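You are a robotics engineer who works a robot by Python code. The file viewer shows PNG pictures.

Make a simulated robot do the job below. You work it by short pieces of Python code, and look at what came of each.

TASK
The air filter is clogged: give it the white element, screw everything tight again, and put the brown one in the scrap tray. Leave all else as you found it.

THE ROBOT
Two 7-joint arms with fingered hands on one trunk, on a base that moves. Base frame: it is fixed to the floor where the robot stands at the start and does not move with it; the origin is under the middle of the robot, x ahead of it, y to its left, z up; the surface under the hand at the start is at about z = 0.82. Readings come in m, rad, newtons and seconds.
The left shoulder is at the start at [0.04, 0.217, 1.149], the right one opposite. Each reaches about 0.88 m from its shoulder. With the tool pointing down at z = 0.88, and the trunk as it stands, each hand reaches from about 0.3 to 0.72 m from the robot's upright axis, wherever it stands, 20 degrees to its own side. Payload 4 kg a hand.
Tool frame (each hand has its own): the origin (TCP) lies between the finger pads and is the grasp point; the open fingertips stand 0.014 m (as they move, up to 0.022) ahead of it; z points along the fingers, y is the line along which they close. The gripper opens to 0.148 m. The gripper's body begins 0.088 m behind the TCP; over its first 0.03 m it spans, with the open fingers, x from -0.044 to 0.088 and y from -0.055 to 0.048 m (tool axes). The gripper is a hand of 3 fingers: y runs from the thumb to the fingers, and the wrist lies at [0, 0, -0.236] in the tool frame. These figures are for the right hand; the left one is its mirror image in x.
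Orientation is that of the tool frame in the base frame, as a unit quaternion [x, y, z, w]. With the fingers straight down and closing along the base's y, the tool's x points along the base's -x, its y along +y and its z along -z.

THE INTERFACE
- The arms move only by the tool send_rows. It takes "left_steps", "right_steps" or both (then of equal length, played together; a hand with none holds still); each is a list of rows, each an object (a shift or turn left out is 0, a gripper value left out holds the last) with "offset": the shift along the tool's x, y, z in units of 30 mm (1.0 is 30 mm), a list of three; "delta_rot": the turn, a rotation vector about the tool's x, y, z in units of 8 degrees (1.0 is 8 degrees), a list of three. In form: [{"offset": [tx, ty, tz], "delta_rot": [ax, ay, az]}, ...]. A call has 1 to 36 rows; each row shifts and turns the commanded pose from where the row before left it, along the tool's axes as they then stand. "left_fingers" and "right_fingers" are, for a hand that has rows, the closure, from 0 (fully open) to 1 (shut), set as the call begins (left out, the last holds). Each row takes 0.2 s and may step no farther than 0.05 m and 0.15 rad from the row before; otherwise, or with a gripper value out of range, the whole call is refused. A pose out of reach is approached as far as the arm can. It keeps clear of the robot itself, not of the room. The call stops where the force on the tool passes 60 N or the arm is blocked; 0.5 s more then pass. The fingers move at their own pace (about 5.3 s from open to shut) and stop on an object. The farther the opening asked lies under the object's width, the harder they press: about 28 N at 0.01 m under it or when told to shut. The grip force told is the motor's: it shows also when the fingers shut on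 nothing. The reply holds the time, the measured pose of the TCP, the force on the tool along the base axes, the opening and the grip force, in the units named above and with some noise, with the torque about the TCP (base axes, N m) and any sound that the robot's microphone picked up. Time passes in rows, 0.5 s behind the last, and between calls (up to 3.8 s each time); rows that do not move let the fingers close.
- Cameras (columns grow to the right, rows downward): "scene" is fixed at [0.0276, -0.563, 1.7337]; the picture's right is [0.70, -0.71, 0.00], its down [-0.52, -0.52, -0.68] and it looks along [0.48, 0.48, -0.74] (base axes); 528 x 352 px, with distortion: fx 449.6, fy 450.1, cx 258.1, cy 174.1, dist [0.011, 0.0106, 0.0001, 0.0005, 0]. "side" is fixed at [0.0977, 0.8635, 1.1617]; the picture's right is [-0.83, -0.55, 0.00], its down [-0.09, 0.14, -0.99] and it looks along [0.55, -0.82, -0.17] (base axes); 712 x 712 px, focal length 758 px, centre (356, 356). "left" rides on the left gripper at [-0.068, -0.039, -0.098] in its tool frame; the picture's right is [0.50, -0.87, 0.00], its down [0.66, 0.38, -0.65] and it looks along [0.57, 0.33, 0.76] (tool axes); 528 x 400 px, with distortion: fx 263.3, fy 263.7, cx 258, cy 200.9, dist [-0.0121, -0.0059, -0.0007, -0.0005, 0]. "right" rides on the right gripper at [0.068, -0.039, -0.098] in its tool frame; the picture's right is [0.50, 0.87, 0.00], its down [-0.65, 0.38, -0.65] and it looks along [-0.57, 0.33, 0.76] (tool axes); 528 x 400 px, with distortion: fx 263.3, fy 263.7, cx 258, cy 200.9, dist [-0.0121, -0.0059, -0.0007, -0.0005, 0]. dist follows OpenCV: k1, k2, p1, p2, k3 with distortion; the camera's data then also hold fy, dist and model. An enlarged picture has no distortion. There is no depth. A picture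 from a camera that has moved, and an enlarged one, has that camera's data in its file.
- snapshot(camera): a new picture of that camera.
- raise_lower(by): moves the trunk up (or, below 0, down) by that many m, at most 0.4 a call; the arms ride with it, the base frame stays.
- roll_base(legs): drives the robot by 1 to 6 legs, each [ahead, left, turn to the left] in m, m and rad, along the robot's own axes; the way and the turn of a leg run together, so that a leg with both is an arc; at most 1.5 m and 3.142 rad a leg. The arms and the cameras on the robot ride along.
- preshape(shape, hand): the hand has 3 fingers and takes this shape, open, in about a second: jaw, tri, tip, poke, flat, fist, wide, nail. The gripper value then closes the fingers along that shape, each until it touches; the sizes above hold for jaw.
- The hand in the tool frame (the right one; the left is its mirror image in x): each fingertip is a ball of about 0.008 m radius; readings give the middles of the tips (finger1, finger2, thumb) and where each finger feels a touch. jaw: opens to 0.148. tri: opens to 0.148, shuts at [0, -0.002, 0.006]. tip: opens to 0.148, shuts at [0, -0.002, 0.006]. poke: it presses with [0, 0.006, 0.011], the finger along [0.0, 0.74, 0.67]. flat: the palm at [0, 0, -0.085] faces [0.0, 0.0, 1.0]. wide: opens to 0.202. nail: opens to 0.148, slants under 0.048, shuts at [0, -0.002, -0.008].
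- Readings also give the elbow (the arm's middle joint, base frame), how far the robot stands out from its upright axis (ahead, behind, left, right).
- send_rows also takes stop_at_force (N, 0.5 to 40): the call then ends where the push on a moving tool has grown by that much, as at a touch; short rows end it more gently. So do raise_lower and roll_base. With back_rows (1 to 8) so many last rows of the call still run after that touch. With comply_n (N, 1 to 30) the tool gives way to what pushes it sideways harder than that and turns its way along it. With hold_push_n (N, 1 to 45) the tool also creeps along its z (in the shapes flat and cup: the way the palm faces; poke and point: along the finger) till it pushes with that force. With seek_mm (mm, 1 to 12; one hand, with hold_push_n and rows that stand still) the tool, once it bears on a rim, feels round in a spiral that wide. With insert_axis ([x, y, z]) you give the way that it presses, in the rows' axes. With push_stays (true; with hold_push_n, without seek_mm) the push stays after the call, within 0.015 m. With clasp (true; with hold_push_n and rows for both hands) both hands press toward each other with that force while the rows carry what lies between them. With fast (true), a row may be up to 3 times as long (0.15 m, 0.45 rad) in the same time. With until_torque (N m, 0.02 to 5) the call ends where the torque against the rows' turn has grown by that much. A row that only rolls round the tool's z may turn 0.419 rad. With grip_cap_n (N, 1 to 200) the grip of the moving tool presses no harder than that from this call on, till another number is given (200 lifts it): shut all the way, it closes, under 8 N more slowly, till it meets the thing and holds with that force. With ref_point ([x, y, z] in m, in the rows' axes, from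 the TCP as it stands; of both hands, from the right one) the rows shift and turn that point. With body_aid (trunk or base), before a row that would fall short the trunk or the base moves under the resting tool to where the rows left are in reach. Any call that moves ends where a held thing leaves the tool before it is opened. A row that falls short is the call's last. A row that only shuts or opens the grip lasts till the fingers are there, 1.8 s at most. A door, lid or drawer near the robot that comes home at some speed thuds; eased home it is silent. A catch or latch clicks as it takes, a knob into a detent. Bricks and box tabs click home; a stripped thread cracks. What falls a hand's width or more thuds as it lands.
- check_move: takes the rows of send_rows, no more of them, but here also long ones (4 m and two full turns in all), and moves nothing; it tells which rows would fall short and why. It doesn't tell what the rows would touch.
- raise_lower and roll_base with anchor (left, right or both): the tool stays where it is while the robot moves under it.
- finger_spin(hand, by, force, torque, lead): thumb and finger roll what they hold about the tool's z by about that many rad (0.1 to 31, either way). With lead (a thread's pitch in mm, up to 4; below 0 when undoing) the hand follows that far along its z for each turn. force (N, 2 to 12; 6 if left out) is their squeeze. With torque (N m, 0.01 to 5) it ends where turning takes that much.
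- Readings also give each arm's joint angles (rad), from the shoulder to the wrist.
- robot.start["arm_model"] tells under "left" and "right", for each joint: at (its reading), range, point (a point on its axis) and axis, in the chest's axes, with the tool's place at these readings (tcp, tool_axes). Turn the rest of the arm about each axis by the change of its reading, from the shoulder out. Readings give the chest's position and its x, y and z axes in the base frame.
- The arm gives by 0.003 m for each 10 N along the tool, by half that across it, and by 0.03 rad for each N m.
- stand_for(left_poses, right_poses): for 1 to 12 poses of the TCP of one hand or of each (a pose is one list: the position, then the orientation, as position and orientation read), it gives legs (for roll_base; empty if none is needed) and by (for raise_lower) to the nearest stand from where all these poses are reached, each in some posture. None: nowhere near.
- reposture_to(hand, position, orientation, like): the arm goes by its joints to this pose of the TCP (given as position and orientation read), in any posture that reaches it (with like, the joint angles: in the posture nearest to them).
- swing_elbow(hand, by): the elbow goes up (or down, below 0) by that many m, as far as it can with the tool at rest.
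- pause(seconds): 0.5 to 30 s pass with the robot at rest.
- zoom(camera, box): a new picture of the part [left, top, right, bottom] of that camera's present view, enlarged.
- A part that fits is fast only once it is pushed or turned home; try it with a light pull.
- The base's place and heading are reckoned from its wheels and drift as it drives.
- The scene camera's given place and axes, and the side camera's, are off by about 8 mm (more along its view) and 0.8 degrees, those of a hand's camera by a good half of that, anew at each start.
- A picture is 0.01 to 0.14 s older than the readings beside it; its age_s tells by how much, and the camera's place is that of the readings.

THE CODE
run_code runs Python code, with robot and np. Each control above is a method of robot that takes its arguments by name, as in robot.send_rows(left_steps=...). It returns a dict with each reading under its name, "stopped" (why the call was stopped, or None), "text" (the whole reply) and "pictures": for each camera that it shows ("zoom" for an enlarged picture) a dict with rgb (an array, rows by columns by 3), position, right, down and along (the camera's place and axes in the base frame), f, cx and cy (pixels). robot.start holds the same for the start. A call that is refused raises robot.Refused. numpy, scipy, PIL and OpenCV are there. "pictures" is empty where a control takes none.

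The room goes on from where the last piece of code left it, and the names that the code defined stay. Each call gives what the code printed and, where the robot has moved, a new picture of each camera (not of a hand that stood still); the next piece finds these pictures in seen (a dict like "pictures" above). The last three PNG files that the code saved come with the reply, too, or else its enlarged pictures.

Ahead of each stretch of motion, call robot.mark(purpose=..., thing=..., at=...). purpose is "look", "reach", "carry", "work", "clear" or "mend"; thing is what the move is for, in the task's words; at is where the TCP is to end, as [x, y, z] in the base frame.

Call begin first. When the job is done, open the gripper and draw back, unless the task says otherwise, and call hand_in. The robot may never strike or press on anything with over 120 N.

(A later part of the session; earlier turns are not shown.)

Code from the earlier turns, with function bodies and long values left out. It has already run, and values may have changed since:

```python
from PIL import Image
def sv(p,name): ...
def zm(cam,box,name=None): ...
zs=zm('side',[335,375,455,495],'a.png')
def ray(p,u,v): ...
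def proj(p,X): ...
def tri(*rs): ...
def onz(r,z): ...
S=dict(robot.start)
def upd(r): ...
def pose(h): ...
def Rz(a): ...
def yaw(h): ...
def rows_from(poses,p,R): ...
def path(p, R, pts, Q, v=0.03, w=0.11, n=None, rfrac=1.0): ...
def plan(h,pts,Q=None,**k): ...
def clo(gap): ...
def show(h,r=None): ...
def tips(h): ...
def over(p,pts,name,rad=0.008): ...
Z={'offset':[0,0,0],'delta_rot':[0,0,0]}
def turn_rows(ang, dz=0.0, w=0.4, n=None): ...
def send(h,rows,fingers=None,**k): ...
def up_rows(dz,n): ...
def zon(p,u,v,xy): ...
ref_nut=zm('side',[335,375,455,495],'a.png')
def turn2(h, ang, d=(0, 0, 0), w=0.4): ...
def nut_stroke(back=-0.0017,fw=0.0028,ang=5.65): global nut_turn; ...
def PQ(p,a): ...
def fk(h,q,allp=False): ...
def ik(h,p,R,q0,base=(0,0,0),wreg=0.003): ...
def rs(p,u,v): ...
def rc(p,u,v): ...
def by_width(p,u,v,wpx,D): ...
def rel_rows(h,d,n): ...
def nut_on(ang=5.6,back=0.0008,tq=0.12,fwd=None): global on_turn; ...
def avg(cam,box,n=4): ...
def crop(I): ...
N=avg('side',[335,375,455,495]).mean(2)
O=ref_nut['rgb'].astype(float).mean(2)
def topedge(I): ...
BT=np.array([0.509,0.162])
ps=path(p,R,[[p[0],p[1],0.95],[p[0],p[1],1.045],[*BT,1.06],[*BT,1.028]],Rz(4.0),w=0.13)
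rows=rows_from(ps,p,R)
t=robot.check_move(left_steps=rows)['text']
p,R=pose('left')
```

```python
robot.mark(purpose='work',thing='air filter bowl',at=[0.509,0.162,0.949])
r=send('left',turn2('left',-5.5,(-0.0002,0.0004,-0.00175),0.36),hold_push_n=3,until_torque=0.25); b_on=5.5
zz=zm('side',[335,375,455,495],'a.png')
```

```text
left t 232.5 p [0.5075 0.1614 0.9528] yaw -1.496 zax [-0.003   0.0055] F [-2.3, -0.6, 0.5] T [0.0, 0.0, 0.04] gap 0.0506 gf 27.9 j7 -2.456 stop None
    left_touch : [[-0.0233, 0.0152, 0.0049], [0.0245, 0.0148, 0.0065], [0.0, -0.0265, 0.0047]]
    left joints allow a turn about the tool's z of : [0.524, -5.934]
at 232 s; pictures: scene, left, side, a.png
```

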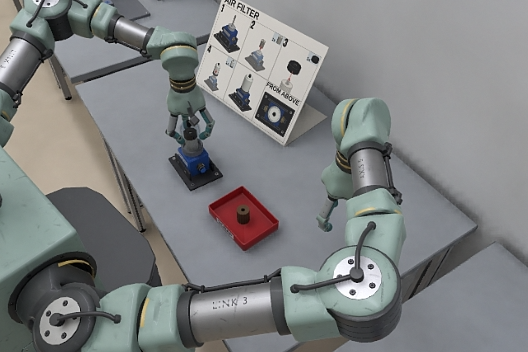

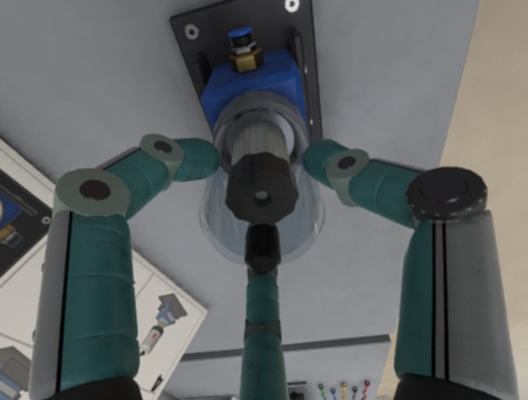

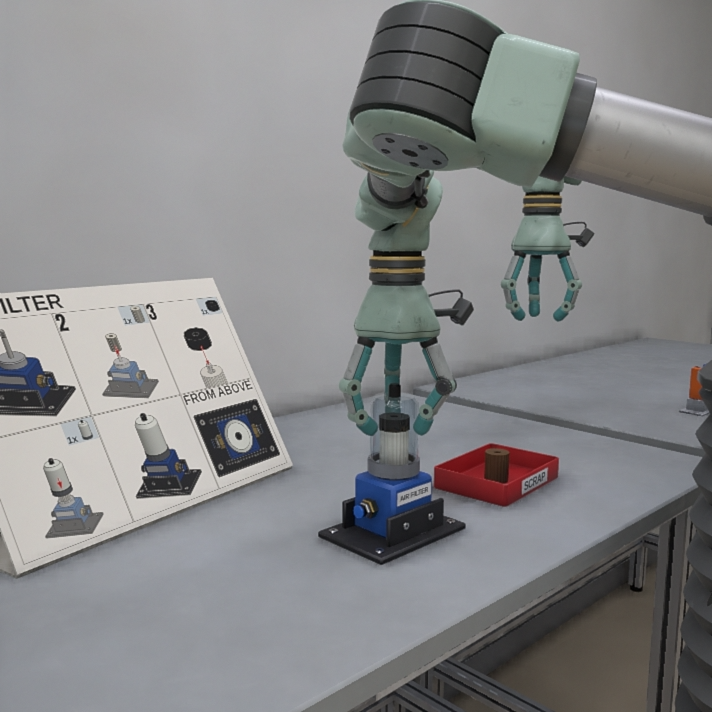

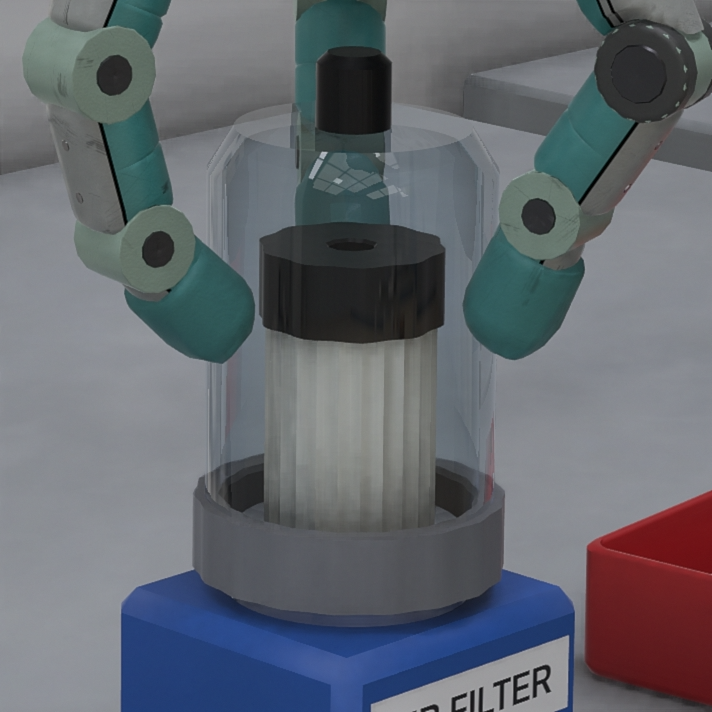

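```python
def bowl_on(ang=5.5,back=0.0015,tq=0.25):
    global b_on
    send('left',[Z],fingers=clo(0.066))
    send('left',turn_rows(ang,back,0.41))
    send('left',[Z],fingers=clo(0.038))
    r=send('left',turn_rows(-ang,-0.000318*ang,0.41),hold_push_n=2,until_torque=tq); b_on+=ang
    return r
r=bowl_on()
if r['stopped'] is None: r=bowl_on()
print(b_on)
zz=zm('side',[335,375,455,495],'a.png')
```

```text
left t 233.9 p [0.5079 0.1607 0.9517] yaw -1.496 zax [-0.006   0.0083] F [0.0, -0.5, -0.6] T [-0.01, 0.01, -0.01] gap 0.0655 gf 0.0 j7 -2.456 stop None
    left_mean force : [-0.68, 0.07, 0.84]
    left joints allow a turn about the tool's z of : [0.524, -5.934]
left t 237.4 p [0.5086 0.1618 0.9549] yaw -2.277 zax [-0.008   0.0029] F [0.3, -0.6, -0.2] T [-0.02, 0.03, -0.01] gap 0.0646 gf 0.0 j7 2.873 stop None
    left joints allow a turn about the tool's z of : [5.934, -0.524]
left t 238.8 p [0.5086 0.1618 0.953 ] yaw -2.277 zax [-0.0089  0.0003] F [-1.2, 1.5, 0.3] T [0.02, -0.05, -0.04] gap 0.048 gf 27.8 j7 2.869 stop None
    left_mean force : [-0.44, 0.21, 0.32]
    left_touch : [[-0.0233, 0.0146, 0.0068], [0.0231, 0.0144, 0.0048], [-0.0005, -0.0257, 0.0053]]
    left joints allow a turn about the tool's z of : [5.934, -0.524]
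left t 242.9 p [0.5088 0.1608 0.9505] yaw -1.496 zax [-0.0029  0.0027] F [-2.1, -0.6, 1.3] T [0.0, 0.05, 0.03] gap 0.049 gf 27.7 j7 -2.454 stop None
    left_touch : [[-0.0222, 0.0145, 0.0053], [0.0237, 0.0134, 0.005], [0.0002, -0.0264, 0.0045]]
    left joints allow a turn about the tool's z of : [0.524, -5.934]
left t 244.0 p [0.5093 0.1608 0.9502] yaw -1.493 zax [-0.0029  0.0027] F [-0.9, -0.3, -0.4] T [0.0, 0.02, 0.01] gap 0.0664 gf 0.0 j7 -2.452 stop None
    left_mean force : [-0.28, -0.19, 0.97]
    left joints allow a turn about the tool's z of : [0.524, -5.934]
left t 247.5 p [0.5101 0.1615 0.9519] yaw -2.272 zax [-0.0071  0.0011] F [-0.9, 0.2, -0.7] T [-0.02, 0.01, 0.0] gap 0.0664 gf 0.1 j7 2.869 stop None
    left joints allow a turn about the tool's z of : [5.934, -0.524]
left t 248.8 p [0.508  0.1616 0.9494] yaw -2.275 zax [-0.0053  0.002 ] F [-0.4, 1.5, -0.7] T [0.0, 0.02, -0.03] gap 0.0489 gf 28.0 j7 2.869 stop None
    left_mean force : [-0.58, 0.46, 0.12]
    left_touch : [[-0.0233, 0.0138, 0.0047], [0.0228, 0.0135, 0.0053], [-0.0003, -0.026, 0.0046]]
    left joints allow a turn about the tool's z of : [5.934, -0.524]
left t 252.9 p [0.5075 0.1614 0.9493] yaw -1.496 zax [-0.0015  0.0014] F [-2.4, 0.2, 0.9] T [-0.03, 0.06, 0.05] gap 0.0494 gf 28.0 j7 -2.449 stop None
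    left_touch : [[-0.0229, 0.0141, 0.0052], [0.0223, 0.0134, 0.0052], [0.0002, -0.0262, 0.005]]
    left joints allow a turn about the tool's z of : [0.524, -5.934]
16.5
at 253 s; pictures: scene, left, side, a.png
```

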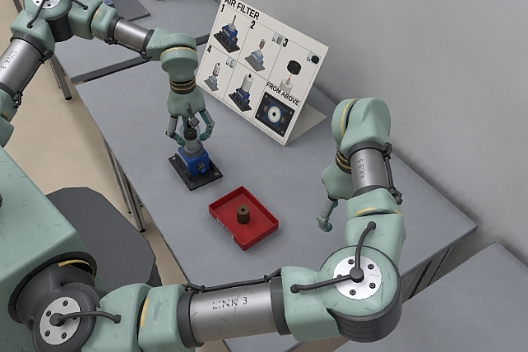

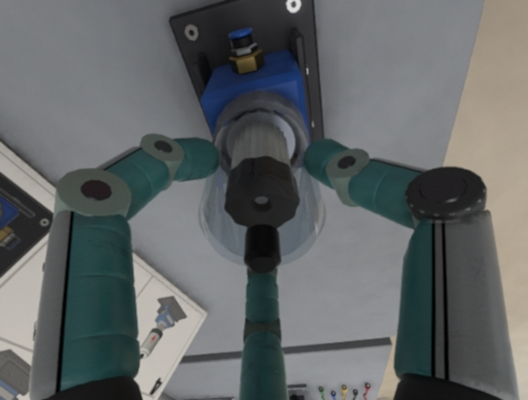

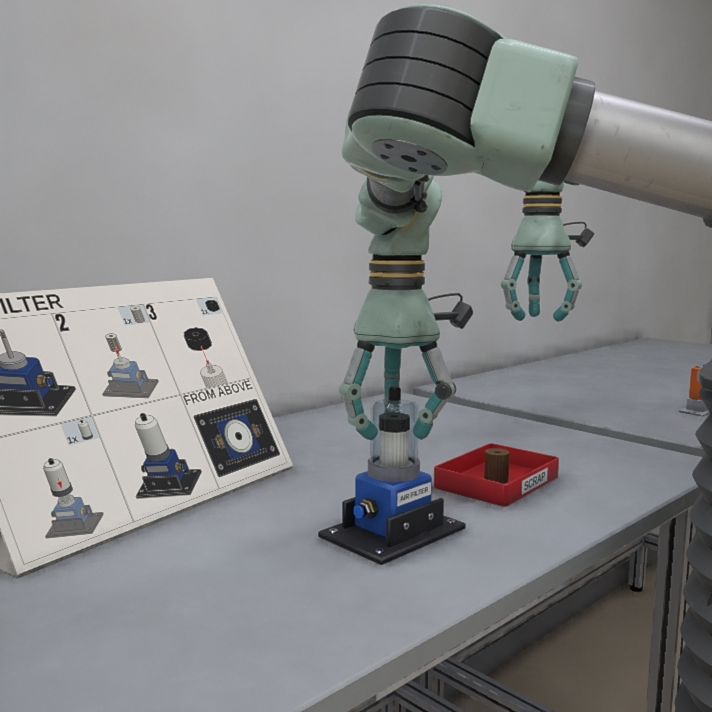

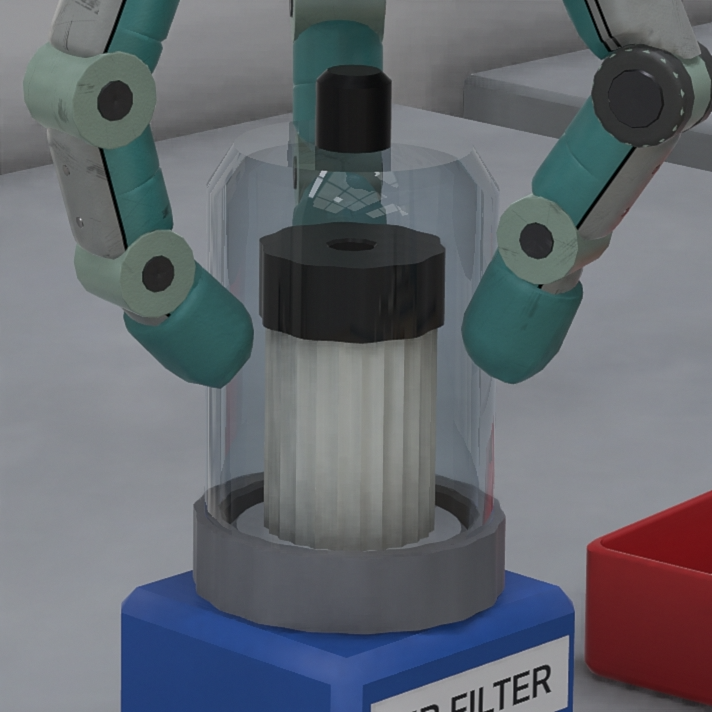

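```python
send('left',[Z],fingers=clo(0.066))
send('left',turn_rows(3.8,0.0015,0.41))
send('left',[Z],fingers=clo(0.036))
y0=yaw('left')
r=send('left',turn_rows(-2.0,-0.0006,0.34)+turn_rows(-1.3,-0.0004,0.07),until_torque=0.5)
print((y0-yaw('left'))%(2*np.pi))
def nip(I):
    out=[]
    for u in range(335,373):
        c=I[58:82,u]; hi=c[:4].mean(); i=np.argmax(c<(hi+60)/2); lo=c[i+3]
        out.append(58+i-3+np.sum((c[i-3:i+3]-lo)/(hi-lo)))
    return np.mean(out)
N=avg('side',[335,375,455,495]); print('nipple top now/ref',nip(N.mean(2)),nip(zs['rgb'].astype(float).mean(2)))
Image.fromarray(N.astype(np.uint8)).save('a.png')
```

```text
left t 254.1 p [0.508  0.1613 0.949 ] yaw -1.493 zax [-0.0001  0.0028] F [0.4, -0.3, -0.4] T [0.02, 0.0, 0.02] gap 0.0665 gf 0.2 j7 -2.447 stop None
    left_mean force : [-0.6, 0.04, 0.5]
    left joints allow a turn about the tool's z of : [0.524, -5.934]
left t 256.9 p [0.5093 0.1617 0.9508] yaw 2.308 zax [-0.0037  0.0016] F [0.0, -0.6, 0.0] T [-0.02, -0.01, -0.05] gap 0.0666 gf 0.1 j7 1.267 stop None
    left joints allow a turn about the tool's z of : [4.363, -2.269]
left t 258.4 p [0.5093 0.1614 0.949 ] yaw 2.306 zax [-0.0037  0.0016] F [0.2, 0.9, 0.1] T [-0.01, 0.01, 0.03] gap 0.0498 gf 28.2 j7 1.265 stop None
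    left_mean force : [-0.13, 0.35, 0.42]
    left_touch : [[-0.0223, 0.0127, 0.0048], [0.0225, 0.0137, 0.0047], [-0.0001, -0.0273, 0.0052]]
    left joints allow a turn about the tool's z of : [4.363, -2.269]
left t 263.0 p [0.5097 0.1615 0.9489] yaw -0.194 zax [-0.0054  0.0066] F [0.9, 1.6, -0.5] T [0.0, -0.03, 0.5] gap 0.0506 gf 28.3 j7 -1.171 stop stopped in row 17 (left hand): the torque grew by the amount asked; the commanded pose is now the measured one
    left_touch : [[-0.0211, 0.0139, 0.0053], [0.0249, 0.0111, 0.0051], [0.0017, -0.0271, 0.0051]]
    left joints allow a turn about the tool's z of : [1.745, -4.712]
    stopped in row 17 (left hand) : the torque grew by the amount asked; the commanded pose is now the measured one
2.499890152666001
nipple top now/ref 69.30416714990717 69.31468057724747
at 263 s; pictures: scene, left, side, a.png
```

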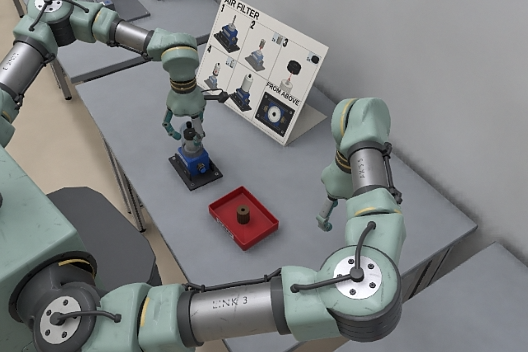

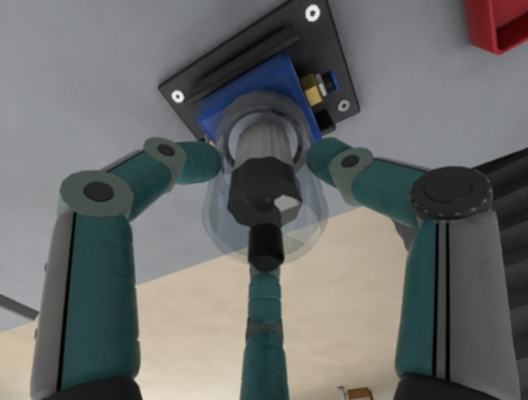

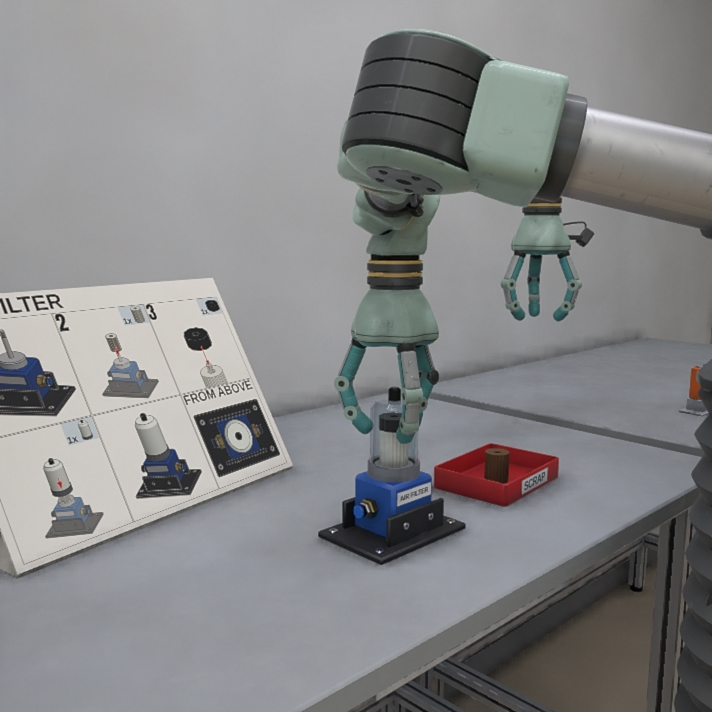

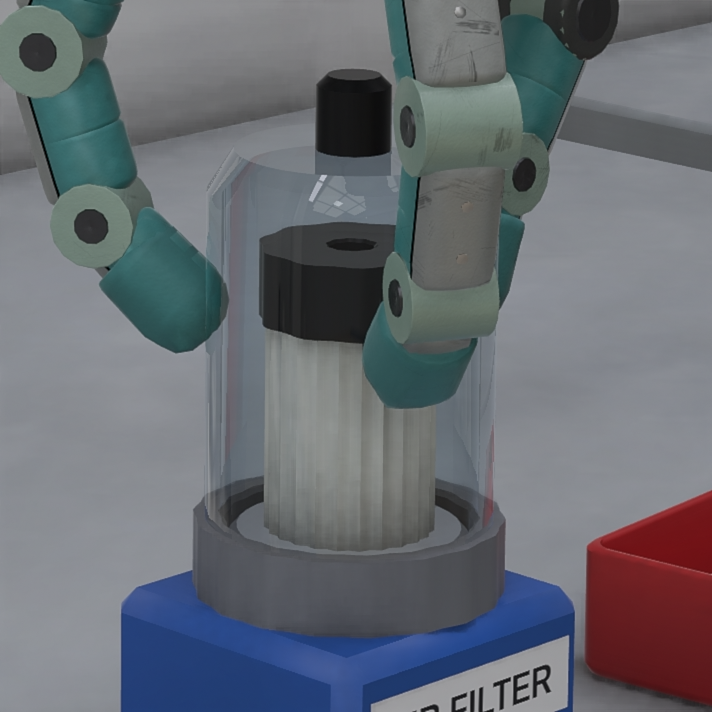

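```python
r=send('left',turn_rows(-0.15,0,0.05),until_torque=0.2)
N=avg('side',[335,375,455,495]); print('nipple top now/ref',nip(N.mean(2)),nip(zs['rgb'].astype(float).mean(2)))
Image.fromarray(N.astype(np.uint8)).save('a.png')
```

```text
left t 264.2 p [0.5094 0.1618 0.9487] yaw -0.267 zax [-0.004   0.0005] F [-0.9, 2.5, 0.0] T [-0.07, -0.06, 0.61] gap 0.0505 gf 27.9 j7 -1.244 stop stopped in row 3 (left hand): the torque grew by the amount asked; the commanded pose is now the measured one
    left_touch : [[-0.0208, 0.0148, 0.0043], [0.0246, 0.0105, 0.0053], [-0.0013, -0.0277, 0.0045]]
    left joints allow a turn about the tool's z of : [1.745, -4.887]
    stopped in row 3 (left hand) : the torque grew by the amount asked; the commanded pose is now the measured one
nipple top now/ref 69.32430755917093 69.31468057724747
at 264 s; pictures: scene, left, side, a.png
```

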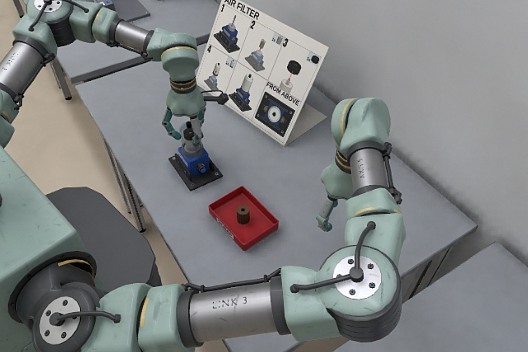

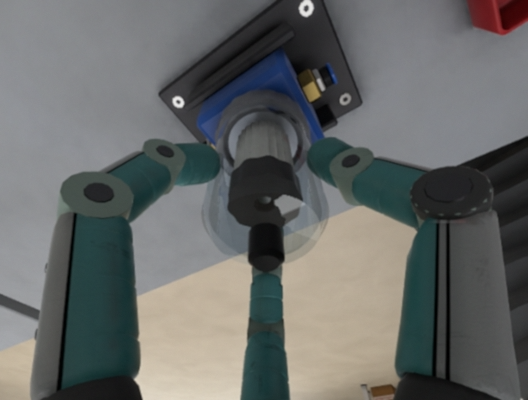

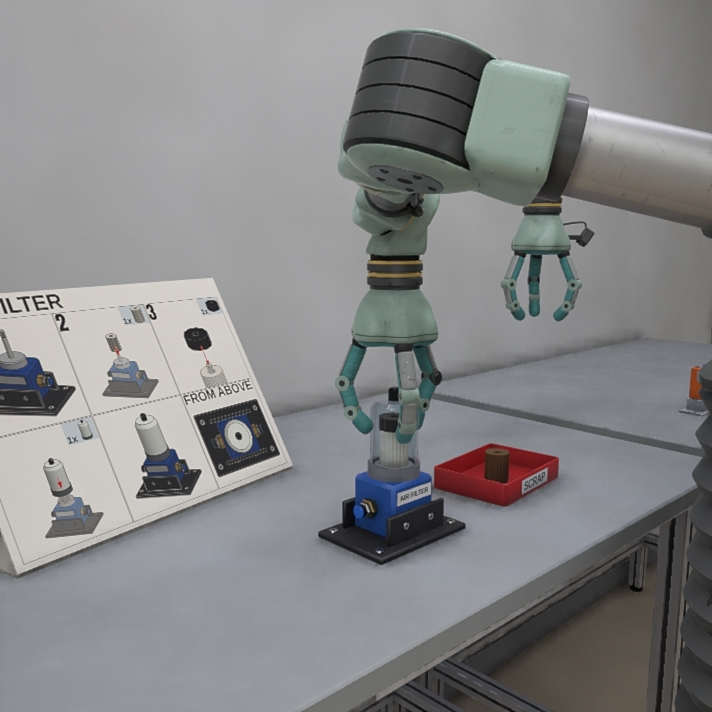

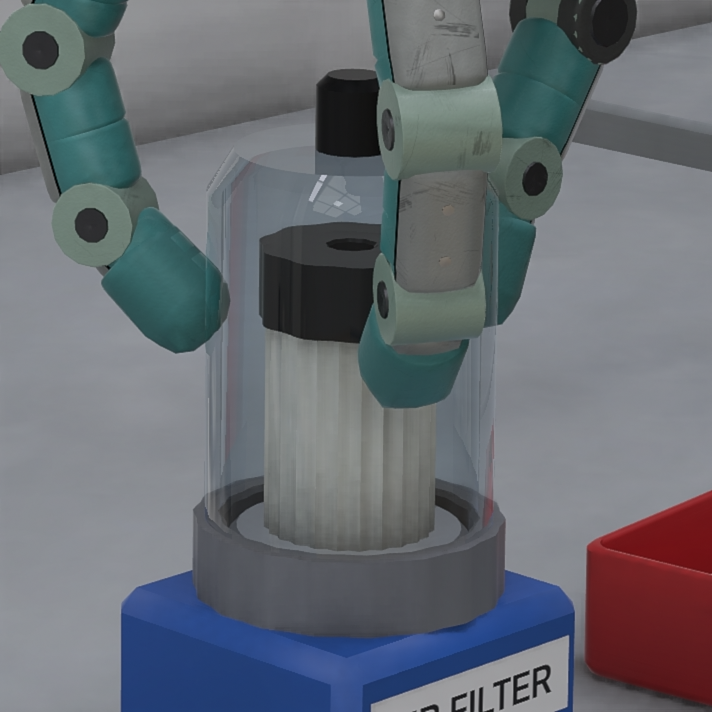

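```python
robot.mark(purpose='clear',thing='air filter bowl',at=[0.53,0.31,1.13])
r=send('left',[Z],fingers=clo(0.072))
p,R=pose('left')
r=send('left',plan('left',[[p[0],p[1],1.02],[p[0],p[1],1.09],[0.53,0.31,1.13]],v=0.025),fingers=0.0)
N=avg('side',[335,375,455,495]); print('nipple top now/ref',nip(N.mean(2)),nip(zs['rgb'].astype(float).mean(2)))
Image.fromarray(N.astype(np.uint8)).save('a.png')
zz=zm('side',[300,330,580,610],'b.png'); zz=zm('scene',[120,105,345,256],'c.png')
```

```text
left t 266.1 p [0.5097 0.1618 0.9484] yaw -0.287 zax [-0.0057  0.0028] F [0.6, -0.2, -0.1] T [-0.03, 0.01, 0.01] gap 0.0716 gf 0.1 j7 -1.265 stop None
    left_mean force : [-0.37, 0.39, 0.21]
    left joints allow a turn about the tool's z of : [1.745, -4.887]
left t 270.3 p [0.5315 0.3108 1.1292] yaw -0.287 zax [-0.0057  0.0028] F [-0.1, 0.3, 0.2] T [0.0, 0.01, 0.01] gap 0.148 gf 0.1 j7 -1.991 stop None
    left joints allow a turn about the tool's z of : [0.873, -5.411]
nipple top now/ref 69.31319251056755 69.31468057724747
at 270 s; pictures: scene, left, side, a.png, b.png, c.png
```

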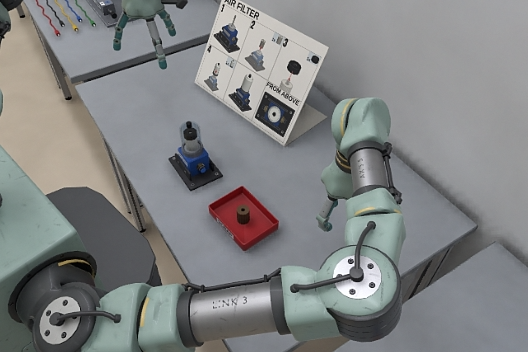

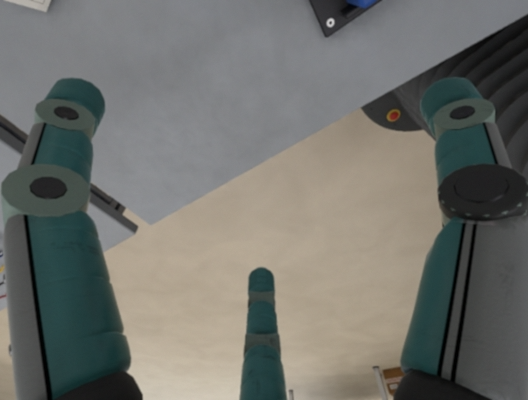

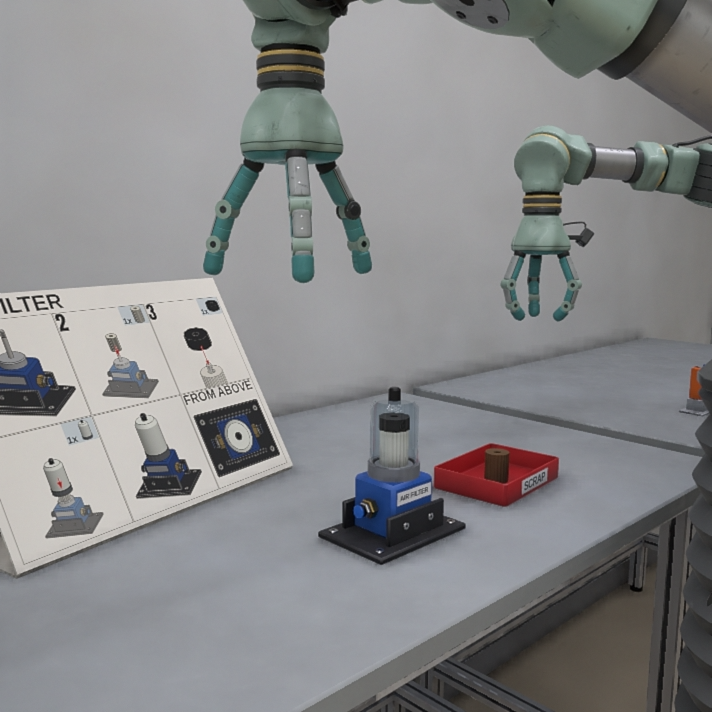

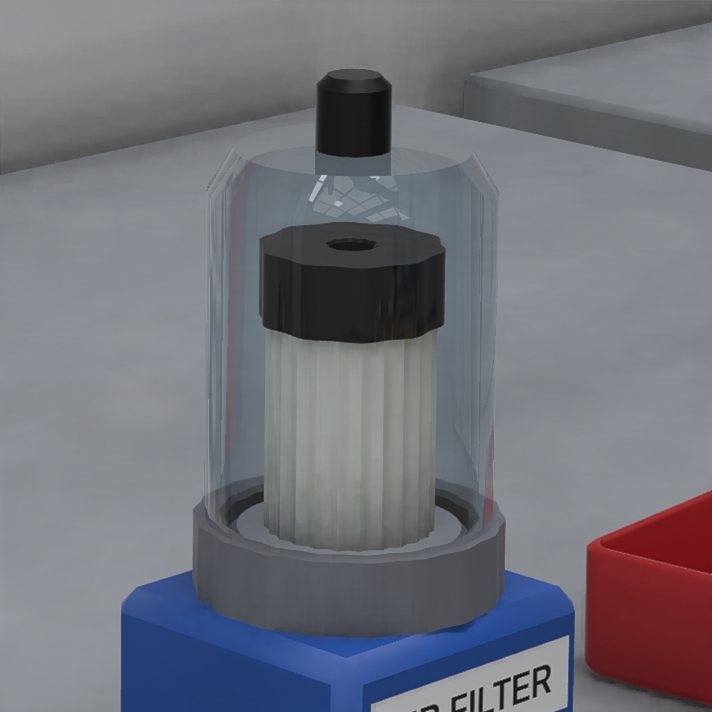

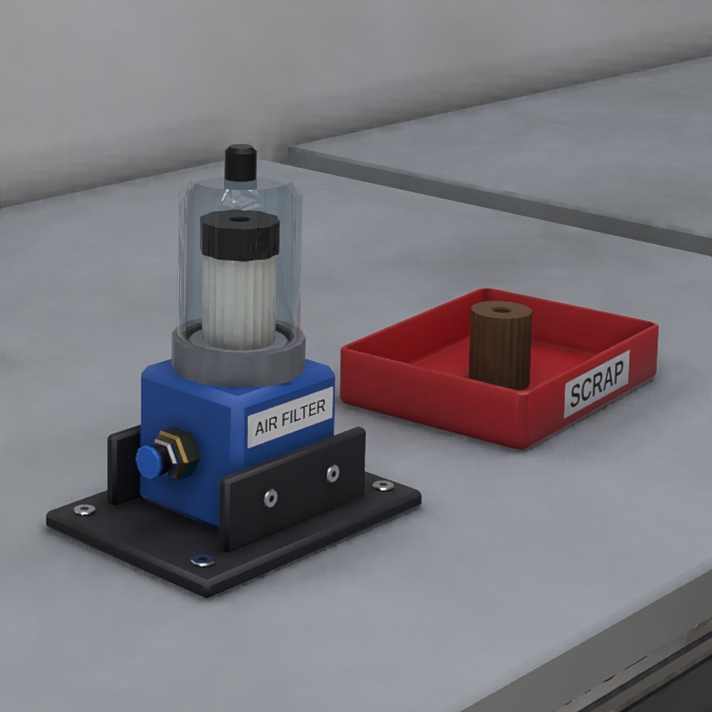

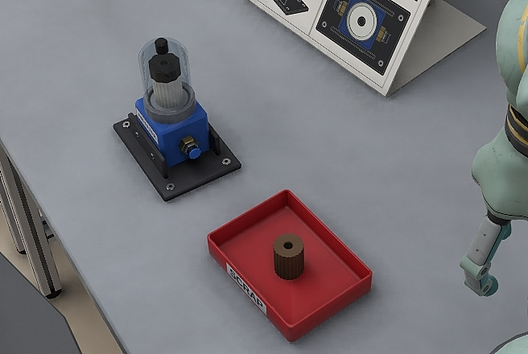

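Request:
hand_in()

```text
Handed in.
```

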